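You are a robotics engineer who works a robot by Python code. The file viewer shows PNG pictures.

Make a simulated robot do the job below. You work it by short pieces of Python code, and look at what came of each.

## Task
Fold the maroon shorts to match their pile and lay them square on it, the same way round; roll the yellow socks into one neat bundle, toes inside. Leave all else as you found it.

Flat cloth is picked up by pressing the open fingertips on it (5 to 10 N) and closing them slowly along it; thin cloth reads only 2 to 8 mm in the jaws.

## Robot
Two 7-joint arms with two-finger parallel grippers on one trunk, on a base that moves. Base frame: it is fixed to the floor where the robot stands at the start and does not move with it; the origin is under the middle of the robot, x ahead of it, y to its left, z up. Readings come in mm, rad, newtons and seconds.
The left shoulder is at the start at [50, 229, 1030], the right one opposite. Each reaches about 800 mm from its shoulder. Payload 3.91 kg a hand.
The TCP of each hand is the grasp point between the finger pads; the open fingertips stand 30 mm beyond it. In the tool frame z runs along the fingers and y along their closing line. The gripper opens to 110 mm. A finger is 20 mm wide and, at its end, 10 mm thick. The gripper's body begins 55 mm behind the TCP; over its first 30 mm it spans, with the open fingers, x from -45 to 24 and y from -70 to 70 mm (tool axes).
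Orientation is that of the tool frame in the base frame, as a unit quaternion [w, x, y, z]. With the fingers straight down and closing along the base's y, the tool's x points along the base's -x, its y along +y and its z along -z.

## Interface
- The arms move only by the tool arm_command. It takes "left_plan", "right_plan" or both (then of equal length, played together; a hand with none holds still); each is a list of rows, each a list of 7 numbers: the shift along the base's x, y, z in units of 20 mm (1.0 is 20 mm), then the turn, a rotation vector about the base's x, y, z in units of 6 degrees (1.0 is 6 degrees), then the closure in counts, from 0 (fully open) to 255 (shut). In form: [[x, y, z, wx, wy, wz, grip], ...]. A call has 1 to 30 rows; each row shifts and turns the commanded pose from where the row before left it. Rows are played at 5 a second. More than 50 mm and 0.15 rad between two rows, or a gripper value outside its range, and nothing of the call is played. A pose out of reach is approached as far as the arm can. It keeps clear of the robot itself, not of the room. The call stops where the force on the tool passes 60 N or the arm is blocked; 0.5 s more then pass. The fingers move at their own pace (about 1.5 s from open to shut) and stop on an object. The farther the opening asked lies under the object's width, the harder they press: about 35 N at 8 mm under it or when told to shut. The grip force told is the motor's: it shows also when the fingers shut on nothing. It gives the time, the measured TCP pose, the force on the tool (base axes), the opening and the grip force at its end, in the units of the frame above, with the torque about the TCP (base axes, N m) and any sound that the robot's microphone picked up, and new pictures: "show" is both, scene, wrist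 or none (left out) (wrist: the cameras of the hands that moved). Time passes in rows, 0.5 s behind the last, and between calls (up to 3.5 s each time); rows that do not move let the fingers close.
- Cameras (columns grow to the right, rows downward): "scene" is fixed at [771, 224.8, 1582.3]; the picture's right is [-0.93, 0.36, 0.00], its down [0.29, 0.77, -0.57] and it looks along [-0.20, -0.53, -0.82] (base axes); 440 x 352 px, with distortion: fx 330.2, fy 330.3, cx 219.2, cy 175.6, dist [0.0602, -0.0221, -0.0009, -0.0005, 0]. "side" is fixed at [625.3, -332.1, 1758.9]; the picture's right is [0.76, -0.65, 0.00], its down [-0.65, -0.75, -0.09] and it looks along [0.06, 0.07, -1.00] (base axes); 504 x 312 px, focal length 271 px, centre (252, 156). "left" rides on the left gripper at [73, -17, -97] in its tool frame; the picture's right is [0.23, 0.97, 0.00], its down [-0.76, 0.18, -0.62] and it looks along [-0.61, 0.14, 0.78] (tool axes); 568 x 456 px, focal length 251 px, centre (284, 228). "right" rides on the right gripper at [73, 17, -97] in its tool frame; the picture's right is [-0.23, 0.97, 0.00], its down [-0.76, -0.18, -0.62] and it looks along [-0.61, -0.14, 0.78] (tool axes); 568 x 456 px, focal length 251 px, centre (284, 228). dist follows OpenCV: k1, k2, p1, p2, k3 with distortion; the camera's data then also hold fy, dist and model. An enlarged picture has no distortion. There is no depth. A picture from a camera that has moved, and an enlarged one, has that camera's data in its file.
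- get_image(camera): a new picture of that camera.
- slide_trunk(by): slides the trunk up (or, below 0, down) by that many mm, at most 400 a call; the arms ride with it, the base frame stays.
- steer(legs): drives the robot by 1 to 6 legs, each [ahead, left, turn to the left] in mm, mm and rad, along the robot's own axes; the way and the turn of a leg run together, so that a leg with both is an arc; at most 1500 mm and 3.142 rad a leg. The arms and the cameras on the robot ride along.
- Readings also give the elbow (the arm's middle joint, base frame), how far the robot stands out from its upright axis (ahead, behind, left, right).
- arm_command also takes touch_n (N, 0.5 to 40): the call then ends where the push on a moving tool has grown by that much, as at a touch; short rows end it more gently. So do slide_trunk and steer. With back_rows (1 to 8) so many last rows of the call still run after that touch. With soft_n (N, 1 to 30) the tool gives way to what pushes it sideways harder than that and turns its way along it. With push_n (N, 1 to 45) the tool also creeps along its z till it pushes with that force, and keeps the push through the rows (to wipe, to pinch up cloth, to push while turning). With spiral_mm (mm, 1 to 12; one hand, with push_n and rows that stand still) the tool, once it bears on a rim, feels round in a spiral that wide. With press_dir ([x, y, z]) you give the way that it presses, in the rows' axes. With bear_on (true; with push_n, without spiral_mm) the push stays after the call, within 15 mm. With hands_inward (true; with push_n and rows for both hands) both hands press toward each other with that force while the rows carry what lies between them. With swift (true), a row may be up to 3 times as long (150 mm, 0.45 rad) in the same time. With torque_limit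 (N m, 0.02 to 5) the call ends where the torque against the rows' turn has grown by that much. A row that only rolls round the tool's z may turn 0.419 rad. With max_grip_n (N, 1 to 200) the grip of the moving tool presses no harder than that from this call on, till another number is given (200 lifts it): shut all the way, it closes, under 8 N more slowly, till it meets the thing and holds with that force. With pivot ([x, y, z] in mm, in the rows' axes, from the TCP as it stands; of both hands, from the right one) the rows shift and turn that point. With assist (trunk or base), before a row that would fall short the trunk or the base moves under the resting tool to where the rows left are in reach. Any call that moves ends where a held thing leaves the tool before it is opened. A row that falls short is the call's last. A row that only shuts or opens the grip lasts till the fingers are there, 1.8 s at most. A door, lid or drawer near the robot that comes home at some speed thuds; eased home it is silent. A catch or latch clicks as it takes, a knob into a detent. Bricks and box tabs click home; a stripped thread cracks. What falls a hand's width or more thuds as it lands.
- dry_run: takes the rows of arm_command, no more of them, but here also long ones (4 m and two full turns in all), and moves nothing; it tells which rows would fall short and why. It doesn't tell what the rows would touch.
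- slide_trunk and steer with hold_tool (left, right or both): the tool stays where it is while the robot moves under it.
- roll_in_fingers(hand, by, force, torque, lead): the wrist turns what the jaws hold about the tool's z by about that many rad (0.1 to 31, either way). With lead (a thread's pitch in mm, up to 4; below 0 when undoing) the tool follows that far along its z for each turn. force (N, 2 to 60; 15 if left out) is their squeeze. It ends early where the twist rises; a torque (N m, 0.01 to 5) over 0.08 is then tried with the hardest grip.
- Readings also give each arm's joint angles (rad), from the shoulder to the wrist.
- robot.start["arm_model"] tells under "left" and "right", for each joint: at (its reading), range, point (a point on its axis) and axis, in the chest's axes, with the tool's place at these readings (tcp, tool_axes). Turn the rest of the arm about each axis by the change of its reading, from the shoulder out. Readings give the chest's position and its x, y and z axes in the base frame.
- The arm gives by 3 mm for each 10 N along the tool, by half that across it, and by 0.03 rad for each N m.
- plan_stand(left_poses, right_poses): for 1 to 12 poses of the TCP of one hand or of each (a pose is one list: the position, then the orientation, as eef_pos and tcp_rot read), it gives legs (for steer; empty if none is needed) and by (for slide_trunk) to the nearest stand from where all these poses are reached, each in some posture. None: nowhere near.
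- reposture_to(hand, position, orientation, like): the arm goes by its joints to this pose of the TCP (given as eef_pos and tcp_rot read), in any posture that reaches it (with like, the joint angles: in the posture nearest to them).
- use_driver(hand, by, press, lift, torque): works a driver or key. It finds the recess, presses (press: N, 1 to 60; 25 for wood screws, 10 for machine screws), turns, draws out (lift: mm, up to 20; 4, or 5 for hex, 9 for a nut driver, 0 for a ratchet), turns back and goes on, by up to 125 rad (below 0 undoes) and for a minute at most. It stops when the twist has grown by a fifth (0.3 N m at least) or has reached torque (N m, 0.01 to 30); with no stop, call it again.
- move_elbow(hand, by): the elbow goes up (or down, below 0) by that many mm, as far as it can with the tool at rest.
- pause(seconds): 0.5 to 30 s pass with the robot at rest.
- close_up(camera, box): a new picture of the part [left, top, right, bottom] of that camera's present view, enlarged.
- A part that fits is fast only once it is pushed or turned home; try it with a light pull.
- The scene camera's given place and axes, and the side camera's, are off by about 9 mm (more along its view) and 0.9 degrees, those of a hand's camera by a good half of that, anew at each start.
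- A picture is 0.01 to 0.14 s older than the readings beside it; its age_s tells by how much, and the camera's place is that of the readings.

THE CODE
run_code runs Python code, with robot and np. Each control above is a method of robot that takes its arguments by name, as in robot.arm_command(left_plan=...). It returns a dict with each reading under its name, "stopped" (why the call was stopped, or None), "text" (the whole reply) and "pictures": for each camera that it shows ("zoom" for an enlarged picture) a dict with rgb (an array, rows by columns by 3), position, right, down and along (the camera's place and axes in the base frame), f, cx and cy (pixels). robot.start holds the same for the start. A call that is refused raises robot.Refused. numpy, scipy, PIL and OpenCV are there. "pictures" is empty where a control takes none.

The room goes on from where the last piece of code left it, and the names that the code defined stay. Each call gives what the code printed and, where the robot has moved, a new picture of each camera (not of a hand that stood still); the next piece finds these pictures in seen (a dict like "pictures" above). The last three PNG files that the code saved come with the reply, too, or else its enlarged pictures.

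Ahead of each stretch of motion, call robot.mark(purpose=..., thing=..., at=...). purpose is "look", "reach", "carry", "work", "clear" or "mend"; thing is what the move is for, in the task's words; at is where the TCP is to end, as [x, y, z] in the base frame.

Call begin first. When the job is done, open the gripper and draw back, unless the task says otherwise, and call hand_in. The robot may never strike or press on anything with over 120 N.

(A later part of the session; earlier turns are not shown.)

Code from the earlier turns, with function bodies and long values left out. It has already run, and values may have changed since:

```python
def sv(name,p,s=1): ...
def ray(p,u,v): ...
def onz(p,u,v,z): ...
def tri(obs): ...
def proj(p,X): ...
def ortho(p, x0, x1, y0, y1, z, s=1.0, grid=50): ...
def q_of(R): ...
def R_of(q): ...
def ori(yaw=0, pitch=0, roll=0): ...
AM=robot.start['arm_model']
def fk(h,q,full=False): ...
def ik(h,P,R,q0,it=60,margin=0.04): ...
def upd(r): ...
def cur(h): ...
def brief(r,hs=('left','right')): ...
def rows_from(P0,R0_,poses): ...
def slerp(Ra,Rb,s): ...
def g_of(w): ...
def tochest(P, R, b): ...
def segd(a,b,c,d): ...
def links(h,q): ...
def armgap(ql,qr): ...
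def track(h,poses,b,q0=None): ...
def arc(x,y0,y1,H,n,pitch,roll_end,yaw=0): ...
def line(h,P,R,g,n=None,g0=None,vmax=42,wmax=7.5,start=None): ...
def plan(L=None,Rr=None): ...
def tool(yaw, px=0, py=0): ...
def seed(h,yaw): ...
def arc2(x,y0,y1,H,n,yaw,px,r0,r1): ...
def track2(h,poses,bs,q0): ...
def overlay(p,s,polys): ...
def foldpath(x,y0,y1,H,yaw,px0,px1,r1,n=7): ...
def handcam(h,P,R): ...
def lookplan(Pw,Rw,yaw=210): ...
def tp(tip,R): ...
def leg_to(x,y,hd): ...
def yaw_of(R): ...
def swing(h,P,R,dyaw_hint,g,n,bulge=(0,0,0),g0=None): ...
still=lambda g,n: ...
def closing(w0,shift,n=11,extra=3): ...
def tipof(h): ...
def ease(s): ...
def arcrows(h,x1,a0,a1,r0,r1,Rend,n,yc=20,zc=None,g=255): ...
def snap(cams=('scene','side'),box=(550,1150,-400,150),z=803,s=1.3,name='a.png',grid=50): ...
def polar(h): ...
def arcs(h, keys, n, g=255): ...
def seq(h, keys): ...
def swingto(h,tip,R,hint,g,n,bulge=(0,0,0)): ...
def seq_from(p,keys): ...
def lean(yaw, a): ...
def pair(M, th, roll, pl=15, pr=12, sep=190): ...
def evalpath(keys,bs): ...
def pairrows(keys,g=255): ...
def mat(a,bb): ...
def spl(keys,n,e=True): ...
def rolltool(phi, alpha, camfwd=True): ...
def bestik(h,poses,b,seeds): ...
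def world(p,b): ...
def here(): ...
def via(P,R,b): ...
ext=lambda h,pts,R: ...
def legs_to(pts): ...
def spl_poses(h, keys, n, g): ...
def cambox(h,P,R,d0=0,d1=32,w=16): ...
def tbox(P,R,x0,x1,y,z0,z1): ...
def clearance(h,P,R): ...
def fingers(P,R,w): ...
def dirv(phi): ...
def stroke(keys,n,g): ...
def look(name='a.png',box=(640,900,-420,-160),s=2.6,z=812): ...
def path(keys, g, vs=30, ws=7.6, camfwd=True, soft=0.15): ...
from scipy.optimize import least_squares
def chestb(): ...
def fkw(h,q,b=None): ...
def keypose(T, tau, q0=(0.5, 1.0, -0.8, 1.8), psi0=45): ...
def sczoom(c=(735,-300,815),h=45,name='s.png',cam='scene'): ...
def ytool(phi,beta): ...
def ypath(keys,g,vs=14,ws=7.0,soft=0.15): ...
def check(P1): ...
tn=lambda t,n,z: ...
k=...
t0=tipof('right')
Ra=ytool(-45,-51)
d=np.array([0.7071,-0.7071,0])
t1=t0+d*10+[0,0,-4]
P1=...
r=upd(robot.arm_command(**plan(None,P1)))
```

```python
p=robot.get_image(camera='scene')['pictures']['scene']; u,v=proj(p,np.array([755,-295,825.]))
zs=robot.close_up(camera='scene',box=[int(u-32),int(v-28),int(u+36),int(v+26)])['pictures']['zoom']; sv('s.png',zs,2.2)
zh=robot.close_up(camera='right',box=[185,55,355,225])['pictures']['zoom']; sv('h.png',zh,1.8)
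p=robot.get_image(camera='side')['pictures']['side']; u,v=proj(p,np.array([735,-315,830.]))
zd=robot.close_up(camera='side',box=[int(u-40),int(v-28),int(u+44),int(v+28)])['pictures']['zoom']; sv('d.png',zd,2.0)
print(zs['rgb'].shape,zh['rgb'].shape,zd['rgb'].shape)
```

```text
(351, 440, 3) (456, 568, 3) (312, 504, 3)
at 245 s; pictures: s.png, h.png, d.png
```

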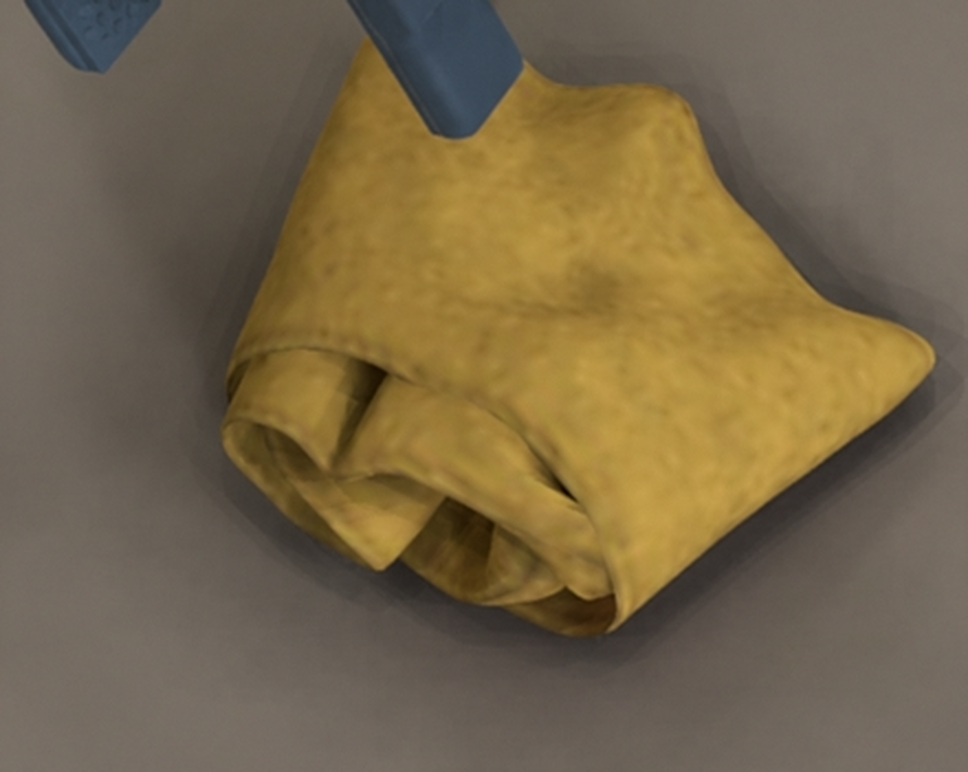

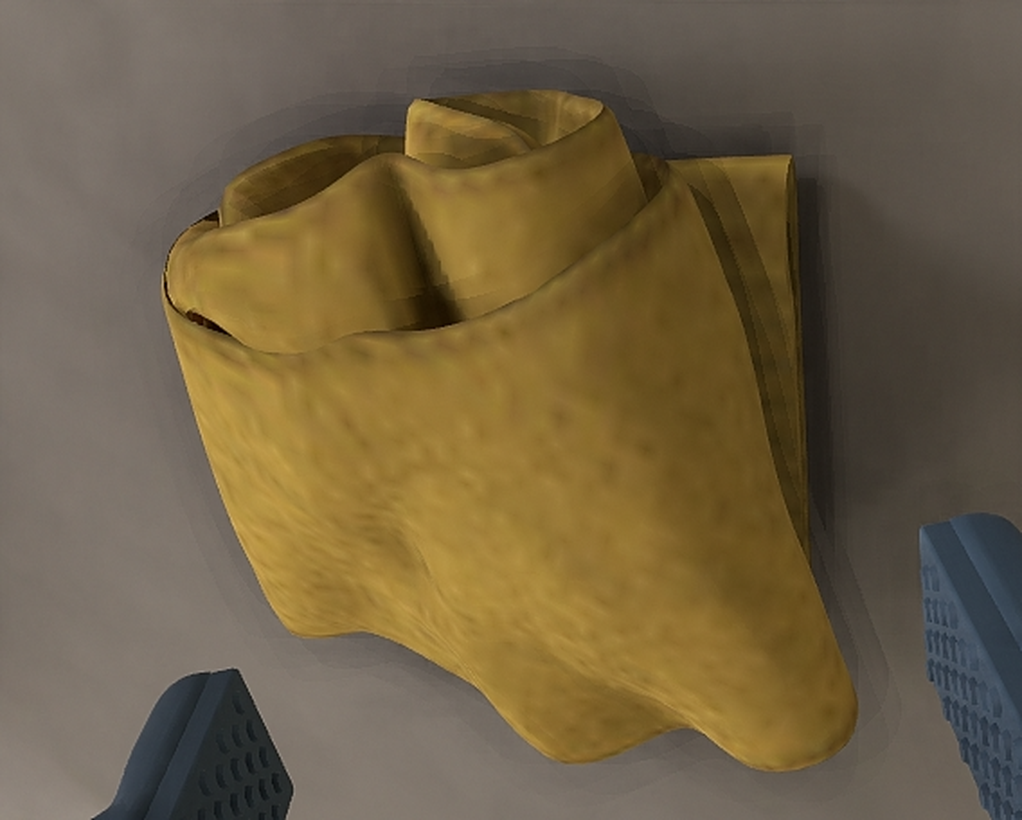

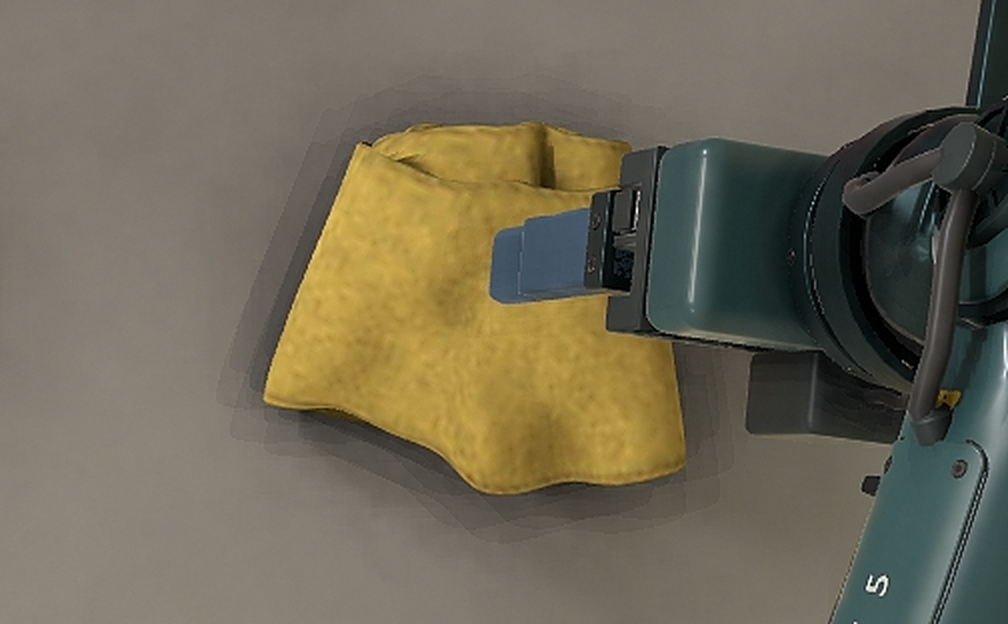

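```python
def Fpose(t,n,z,phi,b,w):
    # pose from the inner corner of the front fingertip
    d=np.array([np.cos(np.radians(phi)),np.sin(np.radians(phi)),0]); u=d*np.cos(np.radians(b))+np.array([0,0,np.sin(np.radians(b))])
    return np.array(tn(t,n,z))-u*w/2
G=Fpose(758,291,825,-55,14,84); print(G, Fpose(758,291,825,-55,14,168))
t0=tipof('right')
k=[[*t0,-47,-20],[*((t0+G)[:2]/2),891,-51,-4],[G[0]+1,G[1]-1,872,-55,12],[G[0],G[1],842,-55,14],[*G,-55,14]]
P1=ypath(k,g_of(84),vs=15,soft=0.5); check(P1)
im=overlay(zd,2.0,fingers(*P1[-1][:2],84)); sv('d.png',im)
im=overlay(zh,1.6,fingers(*P1[-1][:2],84)); sv('h.png',im)
```

```text
[ 718.37 -296.83  814.84] [ 695.   -263.45  804.68]
clear [150, 157, 165, 172, 166, 148, 134, 119, 106, 95, 87, 80]
every row is in reach
[ 1.47  0.84 -1.78  1.93 -1.96  1.45  0.55] 0.2 elbow y -527
at 245 s; pictures: scene, side, d.png, h.png
```

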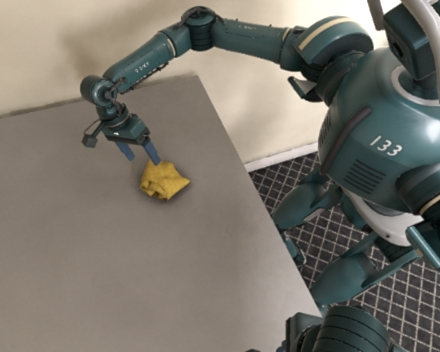

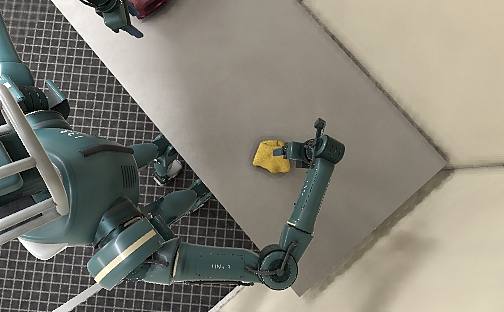

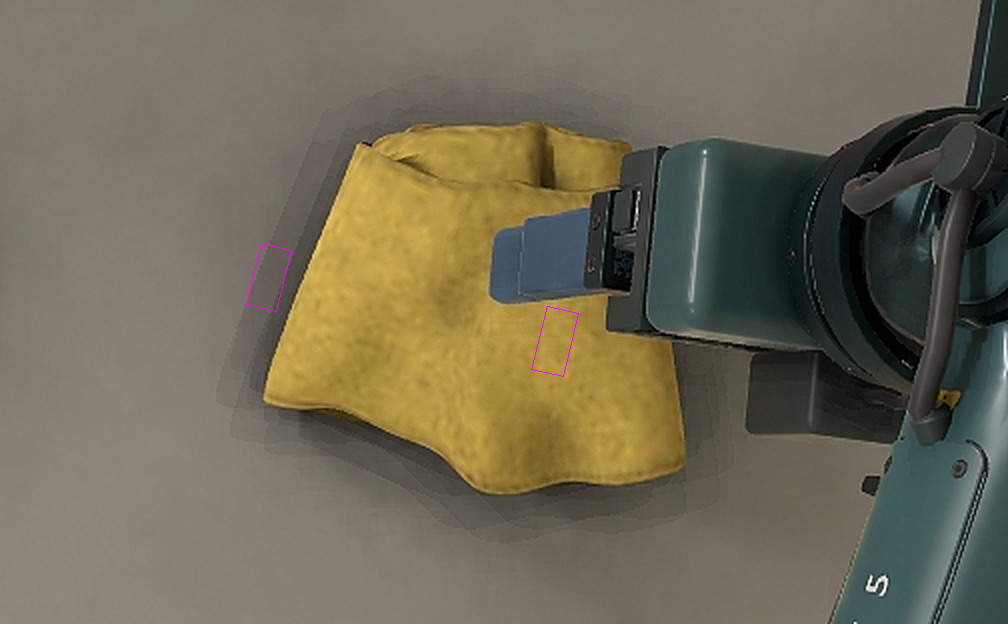

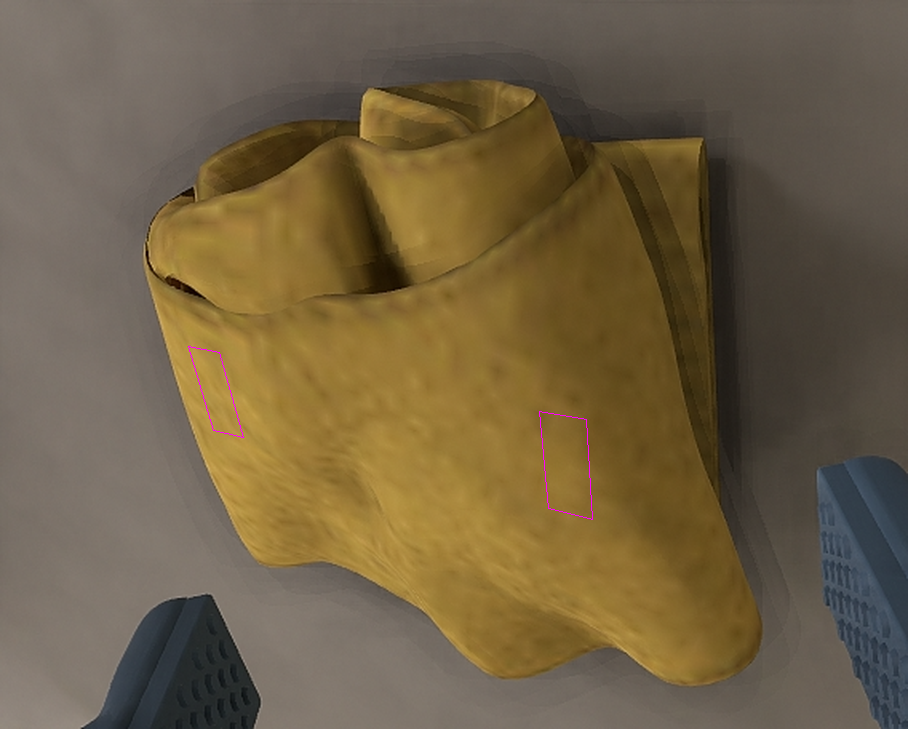

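```python
robot.mark(purpose='reach',thing='yellow socks',at=[float(v) for v in P1[-1][0]])
r=upd(robot.arm_command(**plan(None,P1))); brief(r,('right',))
a=robot.close_up(camera='right',box=[140,20,460,280])['pictures']['zoom']; sv('g.png',a,1.6)
z=sczoom((735,-300,820),h=45)
```

```text
t 248.0 stopped: None base [270.0, -62.3, 0.003] chest [273.1, -60.4, 1131.3]
right p [717.0, -292.2, 844.3] tip [ 721.1 -298.2  815.2] z [ 0.14 -0.2  -0.97] y [ 0.55 -0.8   0.24] F [0.2, -0.1, 2.3] w 84.5 gf 0.6 q [1.443, 0.84, -1.754, 1.915, -1.962, 1.461, 0.534]
right joints allow a turn about the tool's z of: [2.618, -3.665] | stops so far: 1
at 249 s; pictures: scene, right, side, g.png, s.png
```

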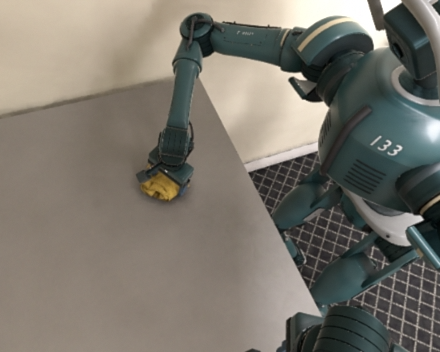

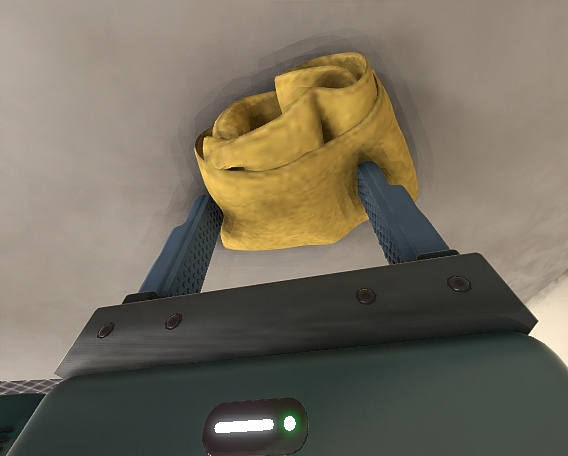

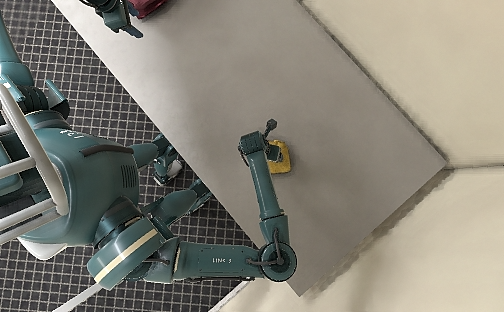

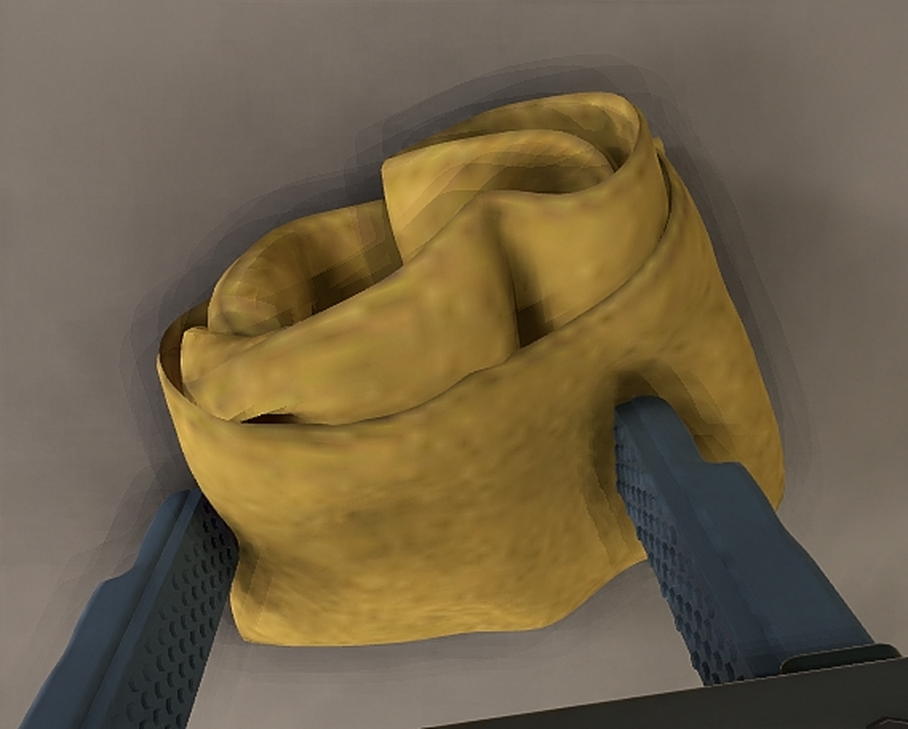

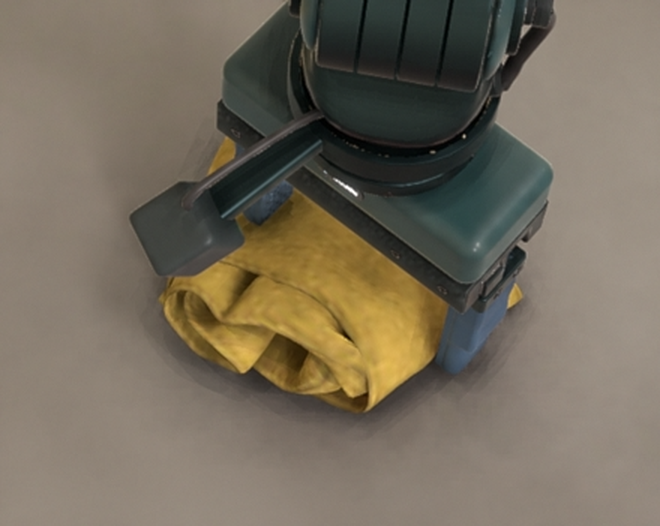

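```python
def keyq(h,T,tau,q0=(0.8,1.1,-1.2,1.9)):
    def f(q4):
        P,R,E=fkw(h,np.r_[q4,0,0,0]); return np.r_[(P+30*R[:,2]-np.array(T))/100,(R[2,2]+np.sin(np.radians(tau)))*3]
    s=least_squares(f,q0,bounds=([-1.1,-0.35,-2.5,0.3],[2.9,2.5,2.5,2.45])); return s.x,s.cost
def camang(R):
    # angle of the camera side round the tool's z, 0 = up, positive about +z
    z=R[:,2]; up=np.array([0,0,1.])-z*z[2]; up/=np.linalg.norm(up); return np.degrees(np.arctan2(np.cross(up,R[:,0])@z,up@R[:,0]))
print(AM['left']['range'])
for T,tau in [((740,-20,900),30),((740,-20,950),30),((700,0,900),28),((760,20,900),28),((780,40,920),28),((760,20,1000),15),((760,20,1100),10),((740,0,1100),10),((740,0,1000),10),((740,0,950),10)]:
    q,c=keyq('left',T,tau); P,R,E=fkw('left',np.r_[q,0,0,0])
    a0=camang(R); a1=camang(fkw('left',np.r_[q,0.1,0,0])[1]); a2=camang(fkw('left',np.r_[q,0,0,0.1])[1])
    print(T,tau,q.round(2),round(c,5),'psi',round(np.degrees(np.arctan2(R[1,2],R[0,2]))),'elbow',E.round(),'cam0',round(a0),round(a1-a0,1),round(a2-a0,1),'lims',round(camang(fkw('left',np.r_[q,-2.78,0,-2.92])[1])),round(camang(fkw('left',np.r_[q,2.78,0,2.92])[1])))
```

```text
[[-1.15192, 2.96706], [-0.40143, 2.56563], [-2.56563, 2.56563], [0.03491, 2.51327], [-2.86234, 2.86234], [-2.00713, 2.00713], [-3.00197, 3.00197]]
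(740, -20, 900) 30 [ 1.76  0.82 -2.23  2.  ] 0.0 psi -67 elbow [ 544.  385. 1162.] cam0 -96 -5.7 -5.7 lims -129 -62
(740, -20, 950) 30 [ 1.98  0.8  -2.32  2.07] 0.0 psi -65 elbow [ 535.  382. 1209.] cam0 -87 -5.7 -5.7 lims -120 -54
(700, 0, 900) 28 [ 1.72  0.97 -2.22  2.13] 0.0 psi -68 elbow [ 510.  416. 1148.] cam0 -103 -5.7 -5.7 lims -136 -69
(760, 20, 900) 28 [ 1.71  0.94 -2.18  1.99] 0.0 psi -61 elbow [ 518.  409. 1147.] cam0 -98 -5.7 -5.7 lims -131 -64
(780, 40, 920) 28 [ 1.81  0.95 -2.24  1.98] 0.0 psi -57 elbow [ 512.  413. 1165.] cam0 -93 -5.7 -5.7 lims -127 -60
(760, 20, 1000) 15 [ 1.65  1.1  -1.92  2.11] 0.0 psi -58 elbow [ 480.  437. 1137.] cam0 -97 -5.7 -5.7 lims -130 -63
(760, 20, 1100) 10 [ 2.01  1.11 -2.05  2.17] 0.0 psi -57 elbow [ 464.  439. 1188.] cam0 -84 -5.7 -5.7 lims -117 -50
(740, 0, 1100) 10 [ 1.99  1.09 -2.03  2.2 ] 0.0 psi -60 elbow [ 470.  436. 1188.] cam0 -84 -5.7 -5.7 lims -117 -50
(740, 0, 1000) 10 [ 1.35  1.11 -1.65  2.15] 0.0 psi -61 elbow [ 474.  437. 1095.] cam0 -104 -5.7 -5.7 lims -137 -70
(740, 0, 950) 10 [ 1.03  1.07 -1.45  2.09] 0.0 psi -60 elbow [ 466.  431. 1048.] cam0 -113 -5.7 -5.7 lims -146 -80
at 249 s; pictures: none, as the robot has not moved
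```

```python
t0=tipof('right')
G=Fpose(806,300,820,-40,-22,68); print(G)
k=[[*t0,-55,14],[t0[0]+3,t0[1]-3,845,-53,6],[t0[0]+16,t0[1]-16,872,-47,-8],[G[0],G[1],866,-41,-20],[*G,-40,-22]]
P1=ypath(k,g_of(84),vs=15,soft=0.4)
P1=[p[:2]+(g_of(88 if i<len(P1)*0.55 else 68),) for i,p in enumerate(P1)]
check(P1)
robot.mark(purpose='mend',thing='yellow socks',at=[float(v) for v in P1[-1][0]])
r=upd(robot.arm_command(**plan(None,P1),max_grip_n=12)); brief(r,('right',))
a=robot.close_up(camera='right',box=[120,20,440,280])['pictures']['zoom']; sv('g.png',a,1.6)
z=sczoom((745,-310,820),h=45)
```

```text
[ 757.9  -337.53  832.74]
clear [93, 109, 127, 147, 146, 133, 122, 112, 98, 85]
every row is in reach
[ 1.4   0.82 -1.6   1.26 -1.29  1.55 -0.45] 0.23 elbow y -525
t 251.0 stopped: None base [270.0, -62.3, 0.003] chest [271.8, -59.9, 1132.7]
right p [764.9, -345.9, 860.6] tip [ 756.3 -338.7  832.8] z [-0.29  0.24 -0.93] y [ 0.71 -0.6  -0.38] F [0.5, 0.0, 0.7] w 70.7 gf 0.1 q [1.391, 0.82, -1.592, 1.264, -1.295, 1.553, -0.457]
right joints allow a turn about the tool's z of: [3.491, -2.443] | stops so far: 1
at 251 s; pictures: scene, right, side, g.png, s.png
```

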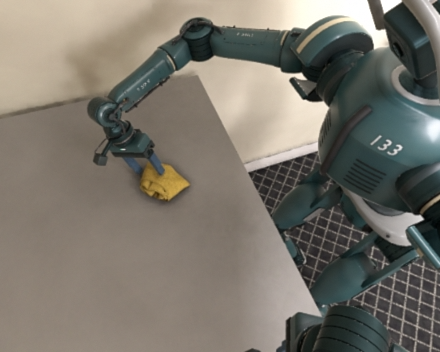

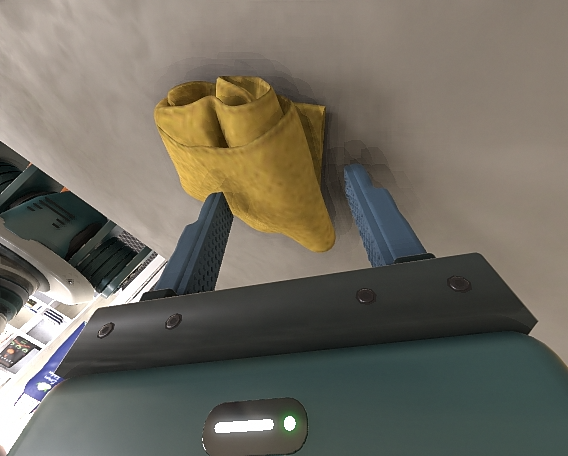

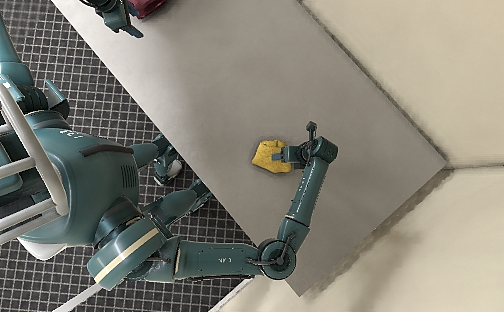

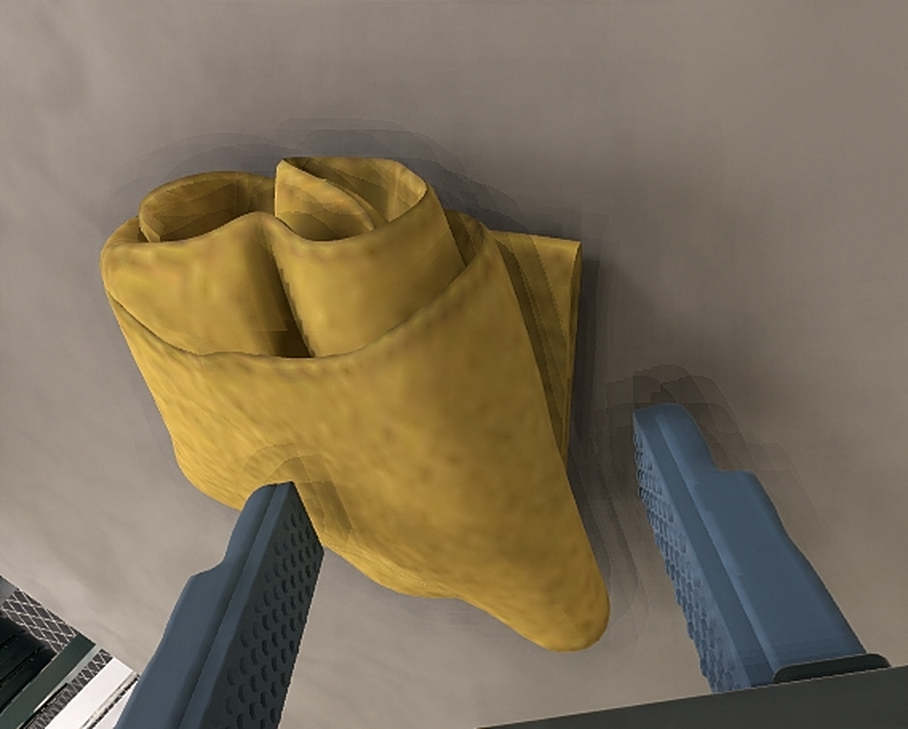

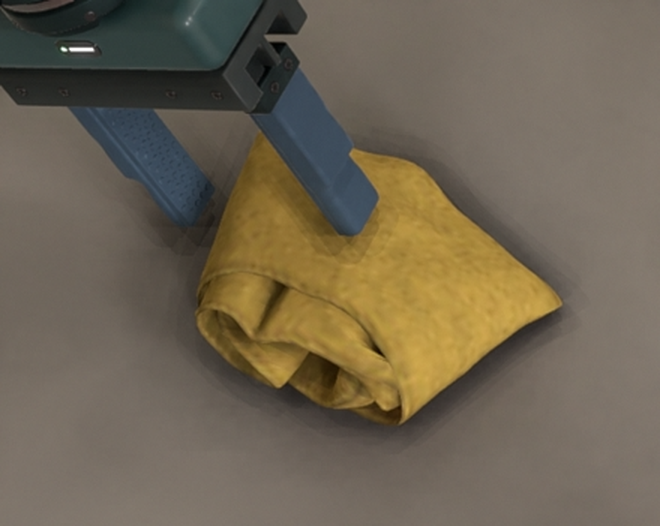

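```python
t0=tipof('right'); t1=Fpose(769,300,819.5,-40,-24,20); n=9; P1=[]
for i in range(1,n+1):
    u=i/n; P1.append(tp(t0+(t1-t0)*u,ytool(-40,-22-2*u))+(g_of(68+(14-68)*u),))
P1+=[P1[-1][:2]+(255,)]*2
robot.mark(purpose='mend',thing='yellow socks',at=[float(v) for v in P1[-1][0]])
r=upd(robot.arm_command(**plan(None,P1),max_grip_n=10)); brief(r,('right',))
a=robot.close_up(camera='right',box=[120,20,440,280])['pictures']['zoom']; sv('g.png',a,1.6)
z=sczoom((745,-310,820),h=45)
```

```text
t 255.5 stopped: None base [270.0, -62.3, 0.003] chest [271.8, -59.9, 1132.7]
right p [758.2, -331.9, 851.3] tip [ 748.7 -324.2  823.9] z [-0.32  0.26 -0.91] y [ 0.7  -0.59 -0.41] F [-0.5, 0.6, 0.6] w 13.8 gf 7.1 q [1.365, 0.801, -1.59, 1.262, -1.276, 1.548, -0.447]
right joints allow a turn about the tool's z of: [3.491, -2.443] | stops so far: 1
at 256 s; pictures: scene, right, side, g.png, s.png
```

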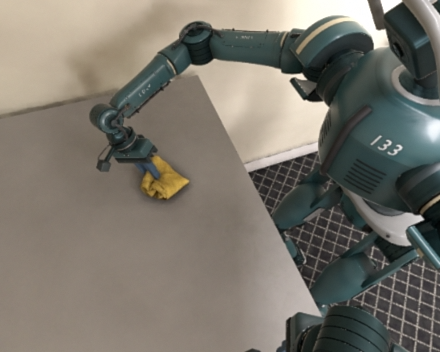

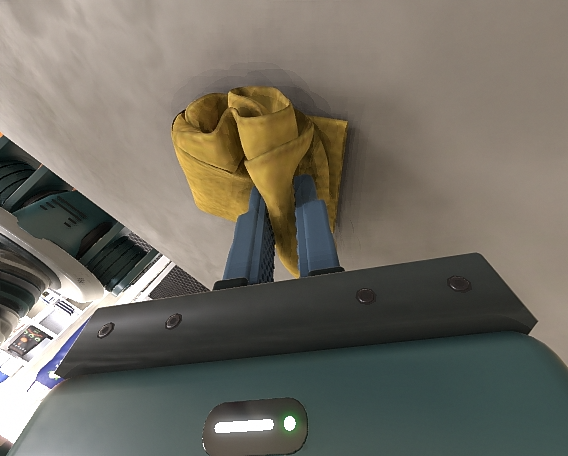

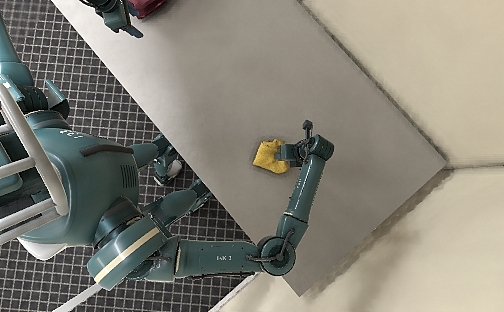

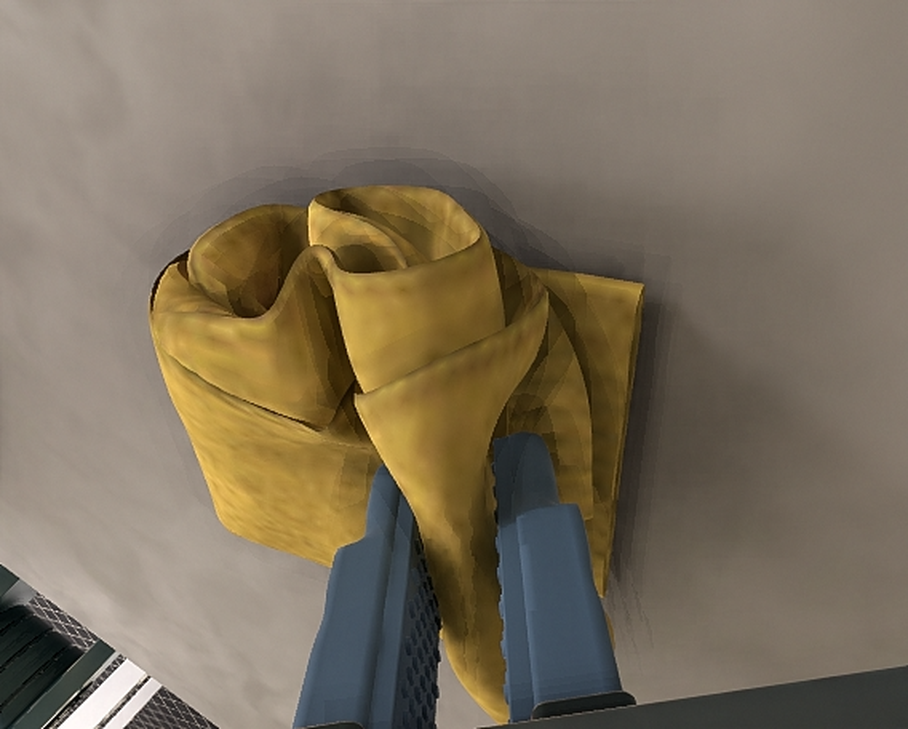

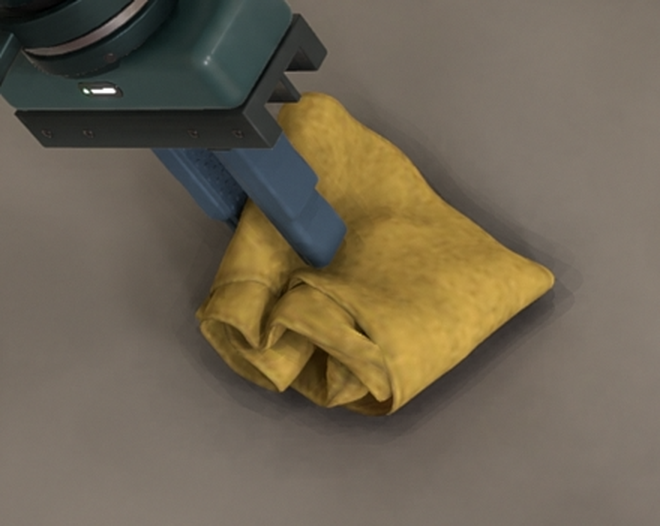

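```python
t0=tipof('right')
k=[[*t0,-40,-24],[*tn(750,301,850),-41,-18],[*tn(720,302,882),-44,-6],[*tn(670,304,884),-50,8],[*tn(622,308,850),-58,20],[*tn(612,309,828),-60,22]]
P1=ypath(k,255,vs=17,soft=0.4); check(P1)
robot.mark(purpose='mend',thing='yellow socks',at=[float(v) for v in P1[-1][0]])
r=upd(robot.arm_command(**plan(None,P1))); brief(r,('right',))
look(box=(560,820,-400,-160),s=2.7,z=808); z=sczoom((700,-270,815),h=55)
```

```text
clear [88, 104, 124, 146, 160, 168, 162, 154, 138, 120, 105, 92, 81]
every row is in reach
[ 1.48  0.56 -1.83  2.1  -1.98  1.69  1.07] 0.04 elbow y -523
t 258.6 stopped: None base [270.0, -62.3, 0.003] chest [271.9, -59.8, 1132.4]
right p [645.9, -204.8, 855.6] tip [ 651.8 -214.5  827.8] z [ 0.2  -0.32 -0.93] y [ 0.46 -0.8   0.38] F [-0.4, -0.1, -0.2] w 13.4 gf 6.5 q [1.473, 0.557, -1.826, 2.107, -1.995, 1.689, 1.073]
right joints allow a turn about the tool's z of: [2.094, -4.189] | stops so far: 1
at 259 s; pictures: scene, right, side, a.png, h.png, s.png
```

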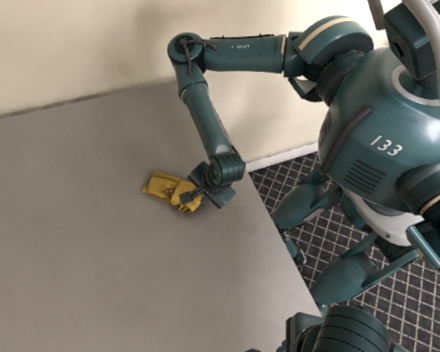

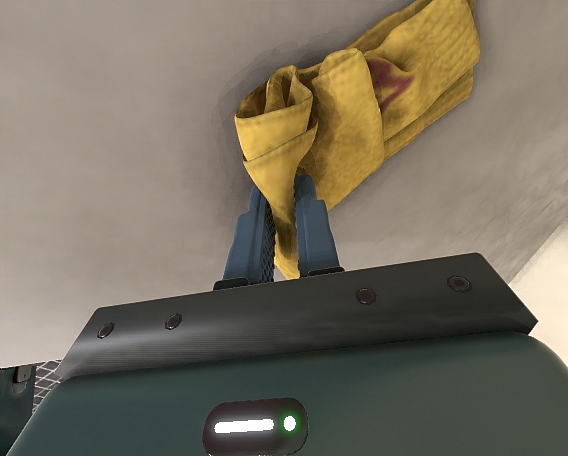

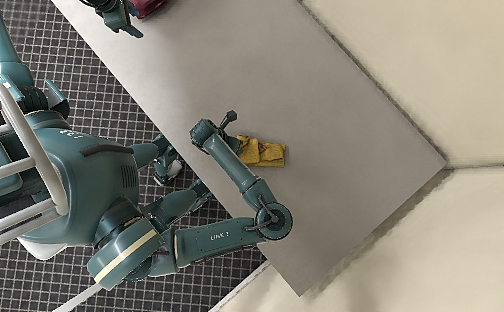

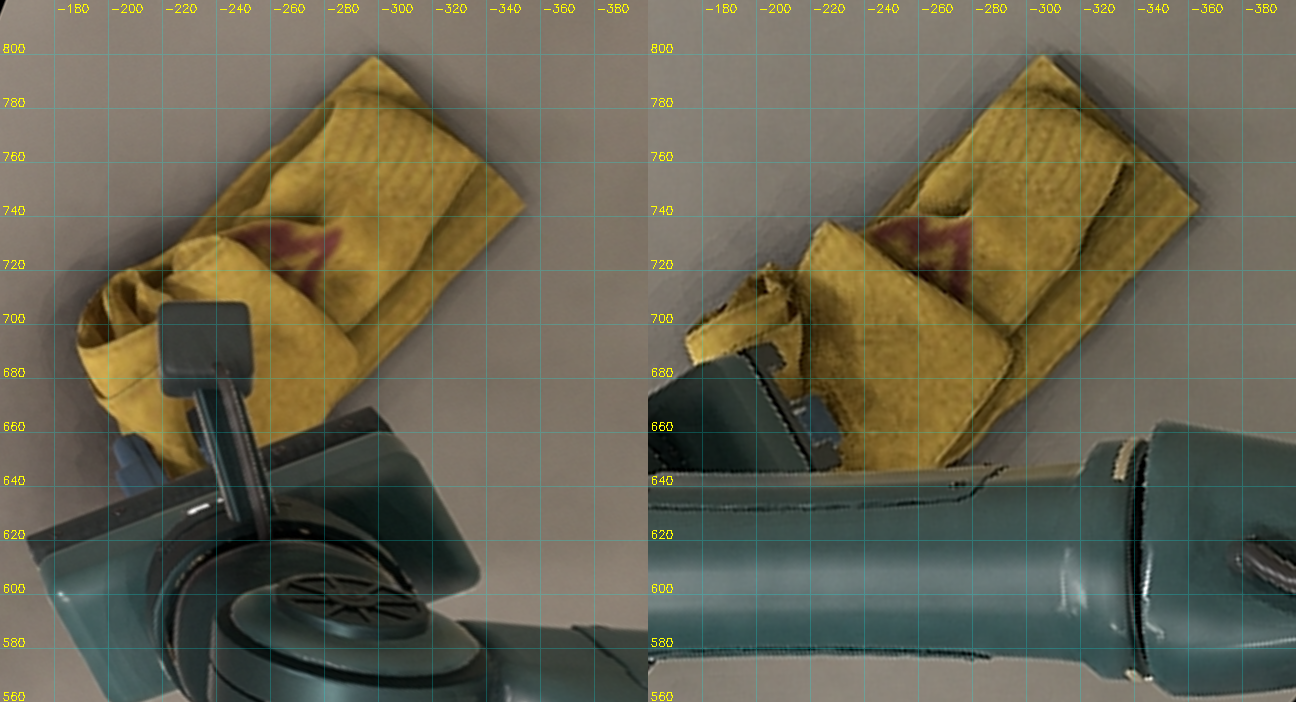

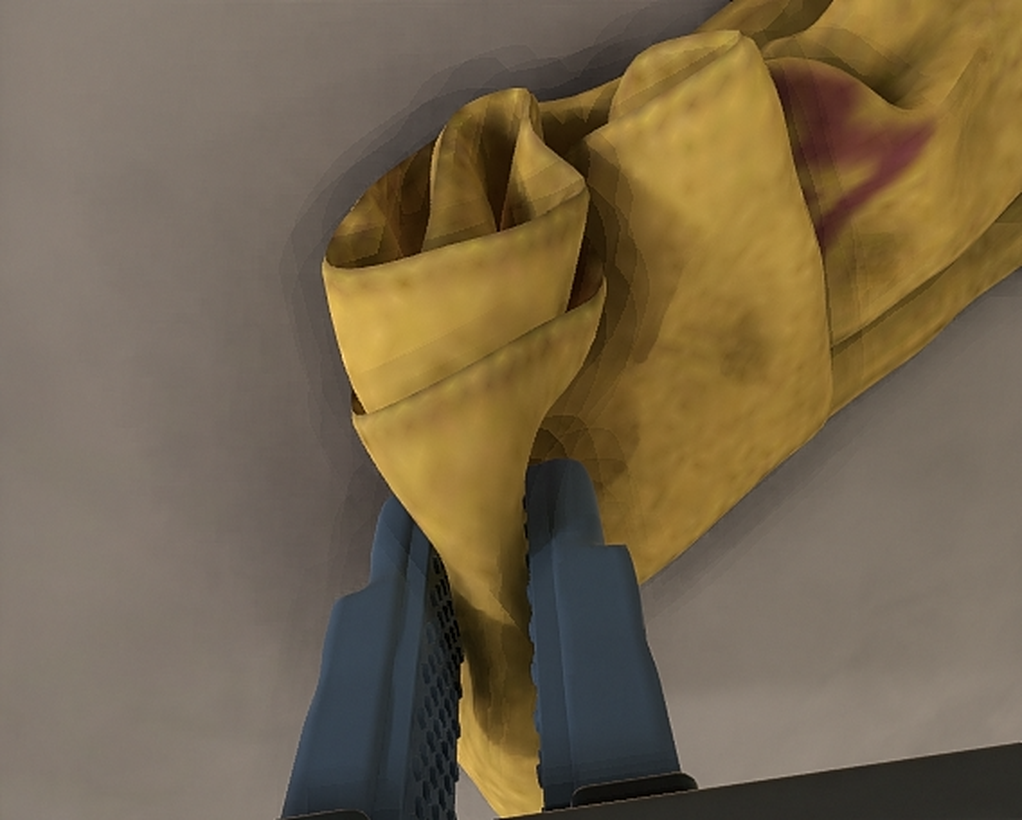

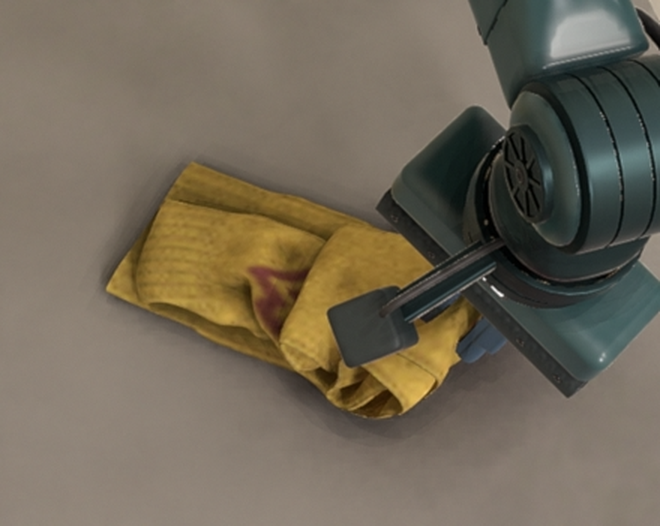

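```python
t0=tipof('right')
P0=[tp(t0+[0,0,2],cur('right')[1])+(g_of(32),),tp(t0+[0,0,6],cur('right')[1])+(g_of(48),),tp(t0+[-2,3,14],cur('right')[1])+(g_of(54),)]
k=[[*(t0+[-2,3,14]),-60,22],[*tn(606,311,868),-58,18],[*tn(640,313,888),-53,10],[*tn(715,316,875),-46,2],[*tn(749,316,835),-45,0],[*tn(750,316,810),-45,0]]
P1=ypath(k,g_of(54),vs=18,soft=0.5)
P1=P0+[p[:2]+(g_of(54 if i<len(P1)*0.4 else 41),) for i,p in enumerate(P1)]
check(P1)
robot.mark(purpose='reach',thing='yellow socks',at=[float(v) for v in P1[-1][0]])
r=upd(robot.arm_command(**plan(None,P1),max_grip_n=30)); brief(r,('right',))
look(box=(560,820,-400,-120),s=2.4,z=808); z=sczoom((700,-270,815),h=55)
```

```text
clear [82, 86, 94, 108, 124, 140, 156, 162, 163, 161, 158, 148, 133, 118, 106, 95]
every row is in reach
[ 1.42  0.85 -1.68  1.65 -1.69  1.35  0.04] 0.2 elbow y -512
t 262.4 stopped: None base [270.0, -62.3, 0.003] chest [271.8, -59.8, 1133.0]
right p [755.1, -307.2, 838.7] tip [ 755.1 -307.3  808.7] z [-0. -0. -1.] y [ 0.71 -0.71  0.  ] F [0.6, -0.1, 0.0] w 40.9 gf 0.1 q [1.422, 0.841, -1.693, 1.641, -1.689, 1.349, 0.033]
right joints allow a turn about the tool's z of: [2.967, -2.967] | stops so far: 1
at 263 s; pictures: scene, right, side, a.png, h.png, s.png
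```

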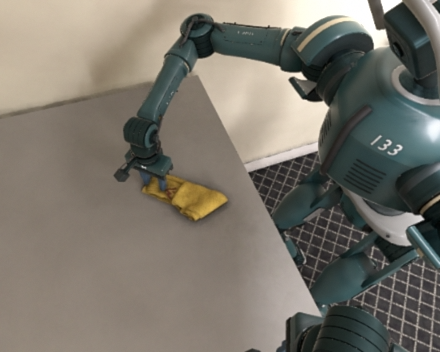

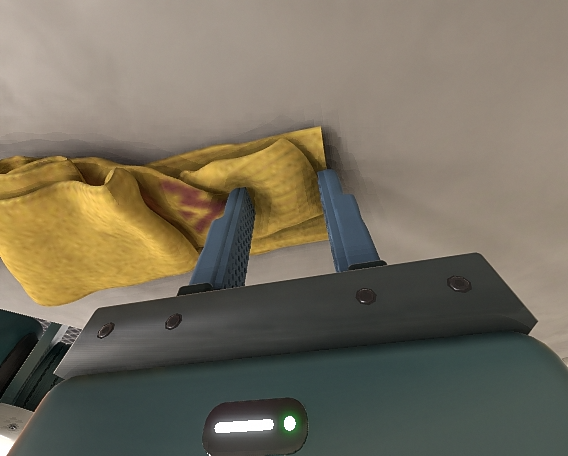

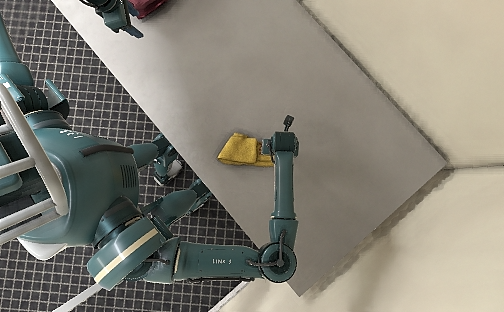

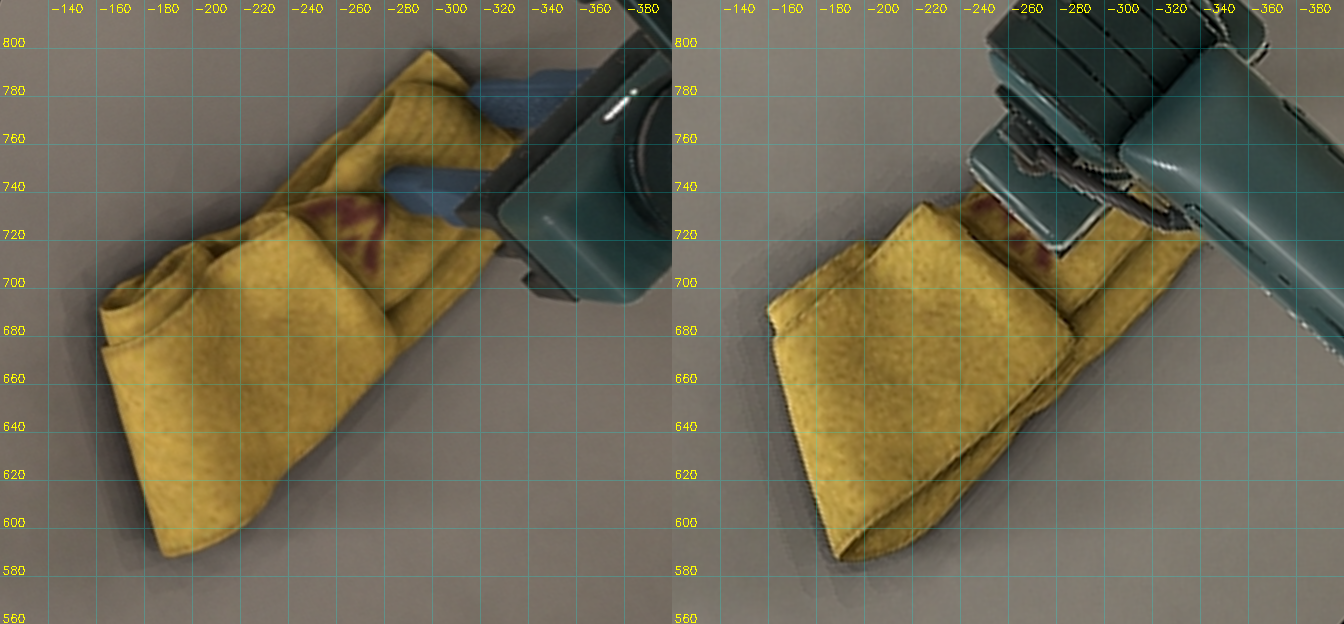

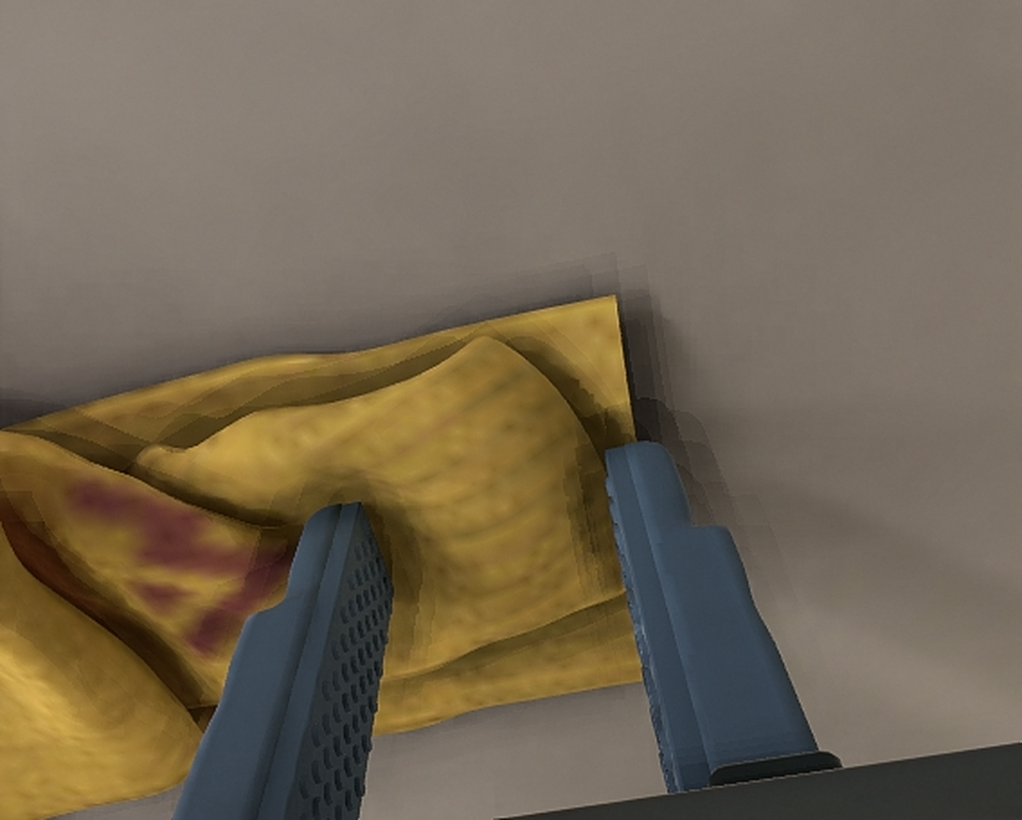

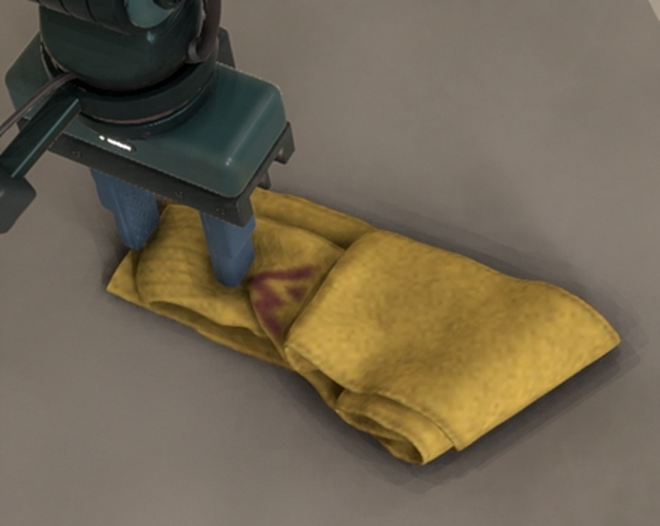

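```python
t0=tipof('right')
P1=[tp(t0+np.array([-1.5,1.5,-2.0]),ytool(-45,-4))+(g_of(41),)]
rows=plan(None,P1)['right_plan']+still(g_of(41),3)+closing(41,(0,0),n=9,extra=2)
robot.mark(purpose='reach',thing='yellow socks',at=[755,-307,834])
r=upd(robot.arm_command(right_plan=rows,push_n=7,press_dir=[0,0,-1],max_grip_n=30)); brief(r,('right',))
a=robot.close_up(camera='right',box=[140,60,420,280])['pictures']['zoom']; sv('g.png',a,1.6); z=sczoom((740,-295,815),h=40)
```

```text
t 266.1 stopped: None base [270.0, -62.3, 0.003] chest [271.3, -59.6, 1133.0]
right p [753.9, -305.6, 833.7] tip [ 752.3 -304.   803.8] z [-0.05  0.05 -1.  ] y [ 0.71 -0.7  -0.08] F [-0.5, -0.3, 8.3] w 3.6 gf 32.8 q [1.398, 0.836, -1.67, 1.585, -1.616, 1.347, -0.037]
right joints allow a turn about the tool's z of: [2.967, -2.967] | stops so far: 1
at 266 s; pictures: scene, right, side, g.png, s.png
```

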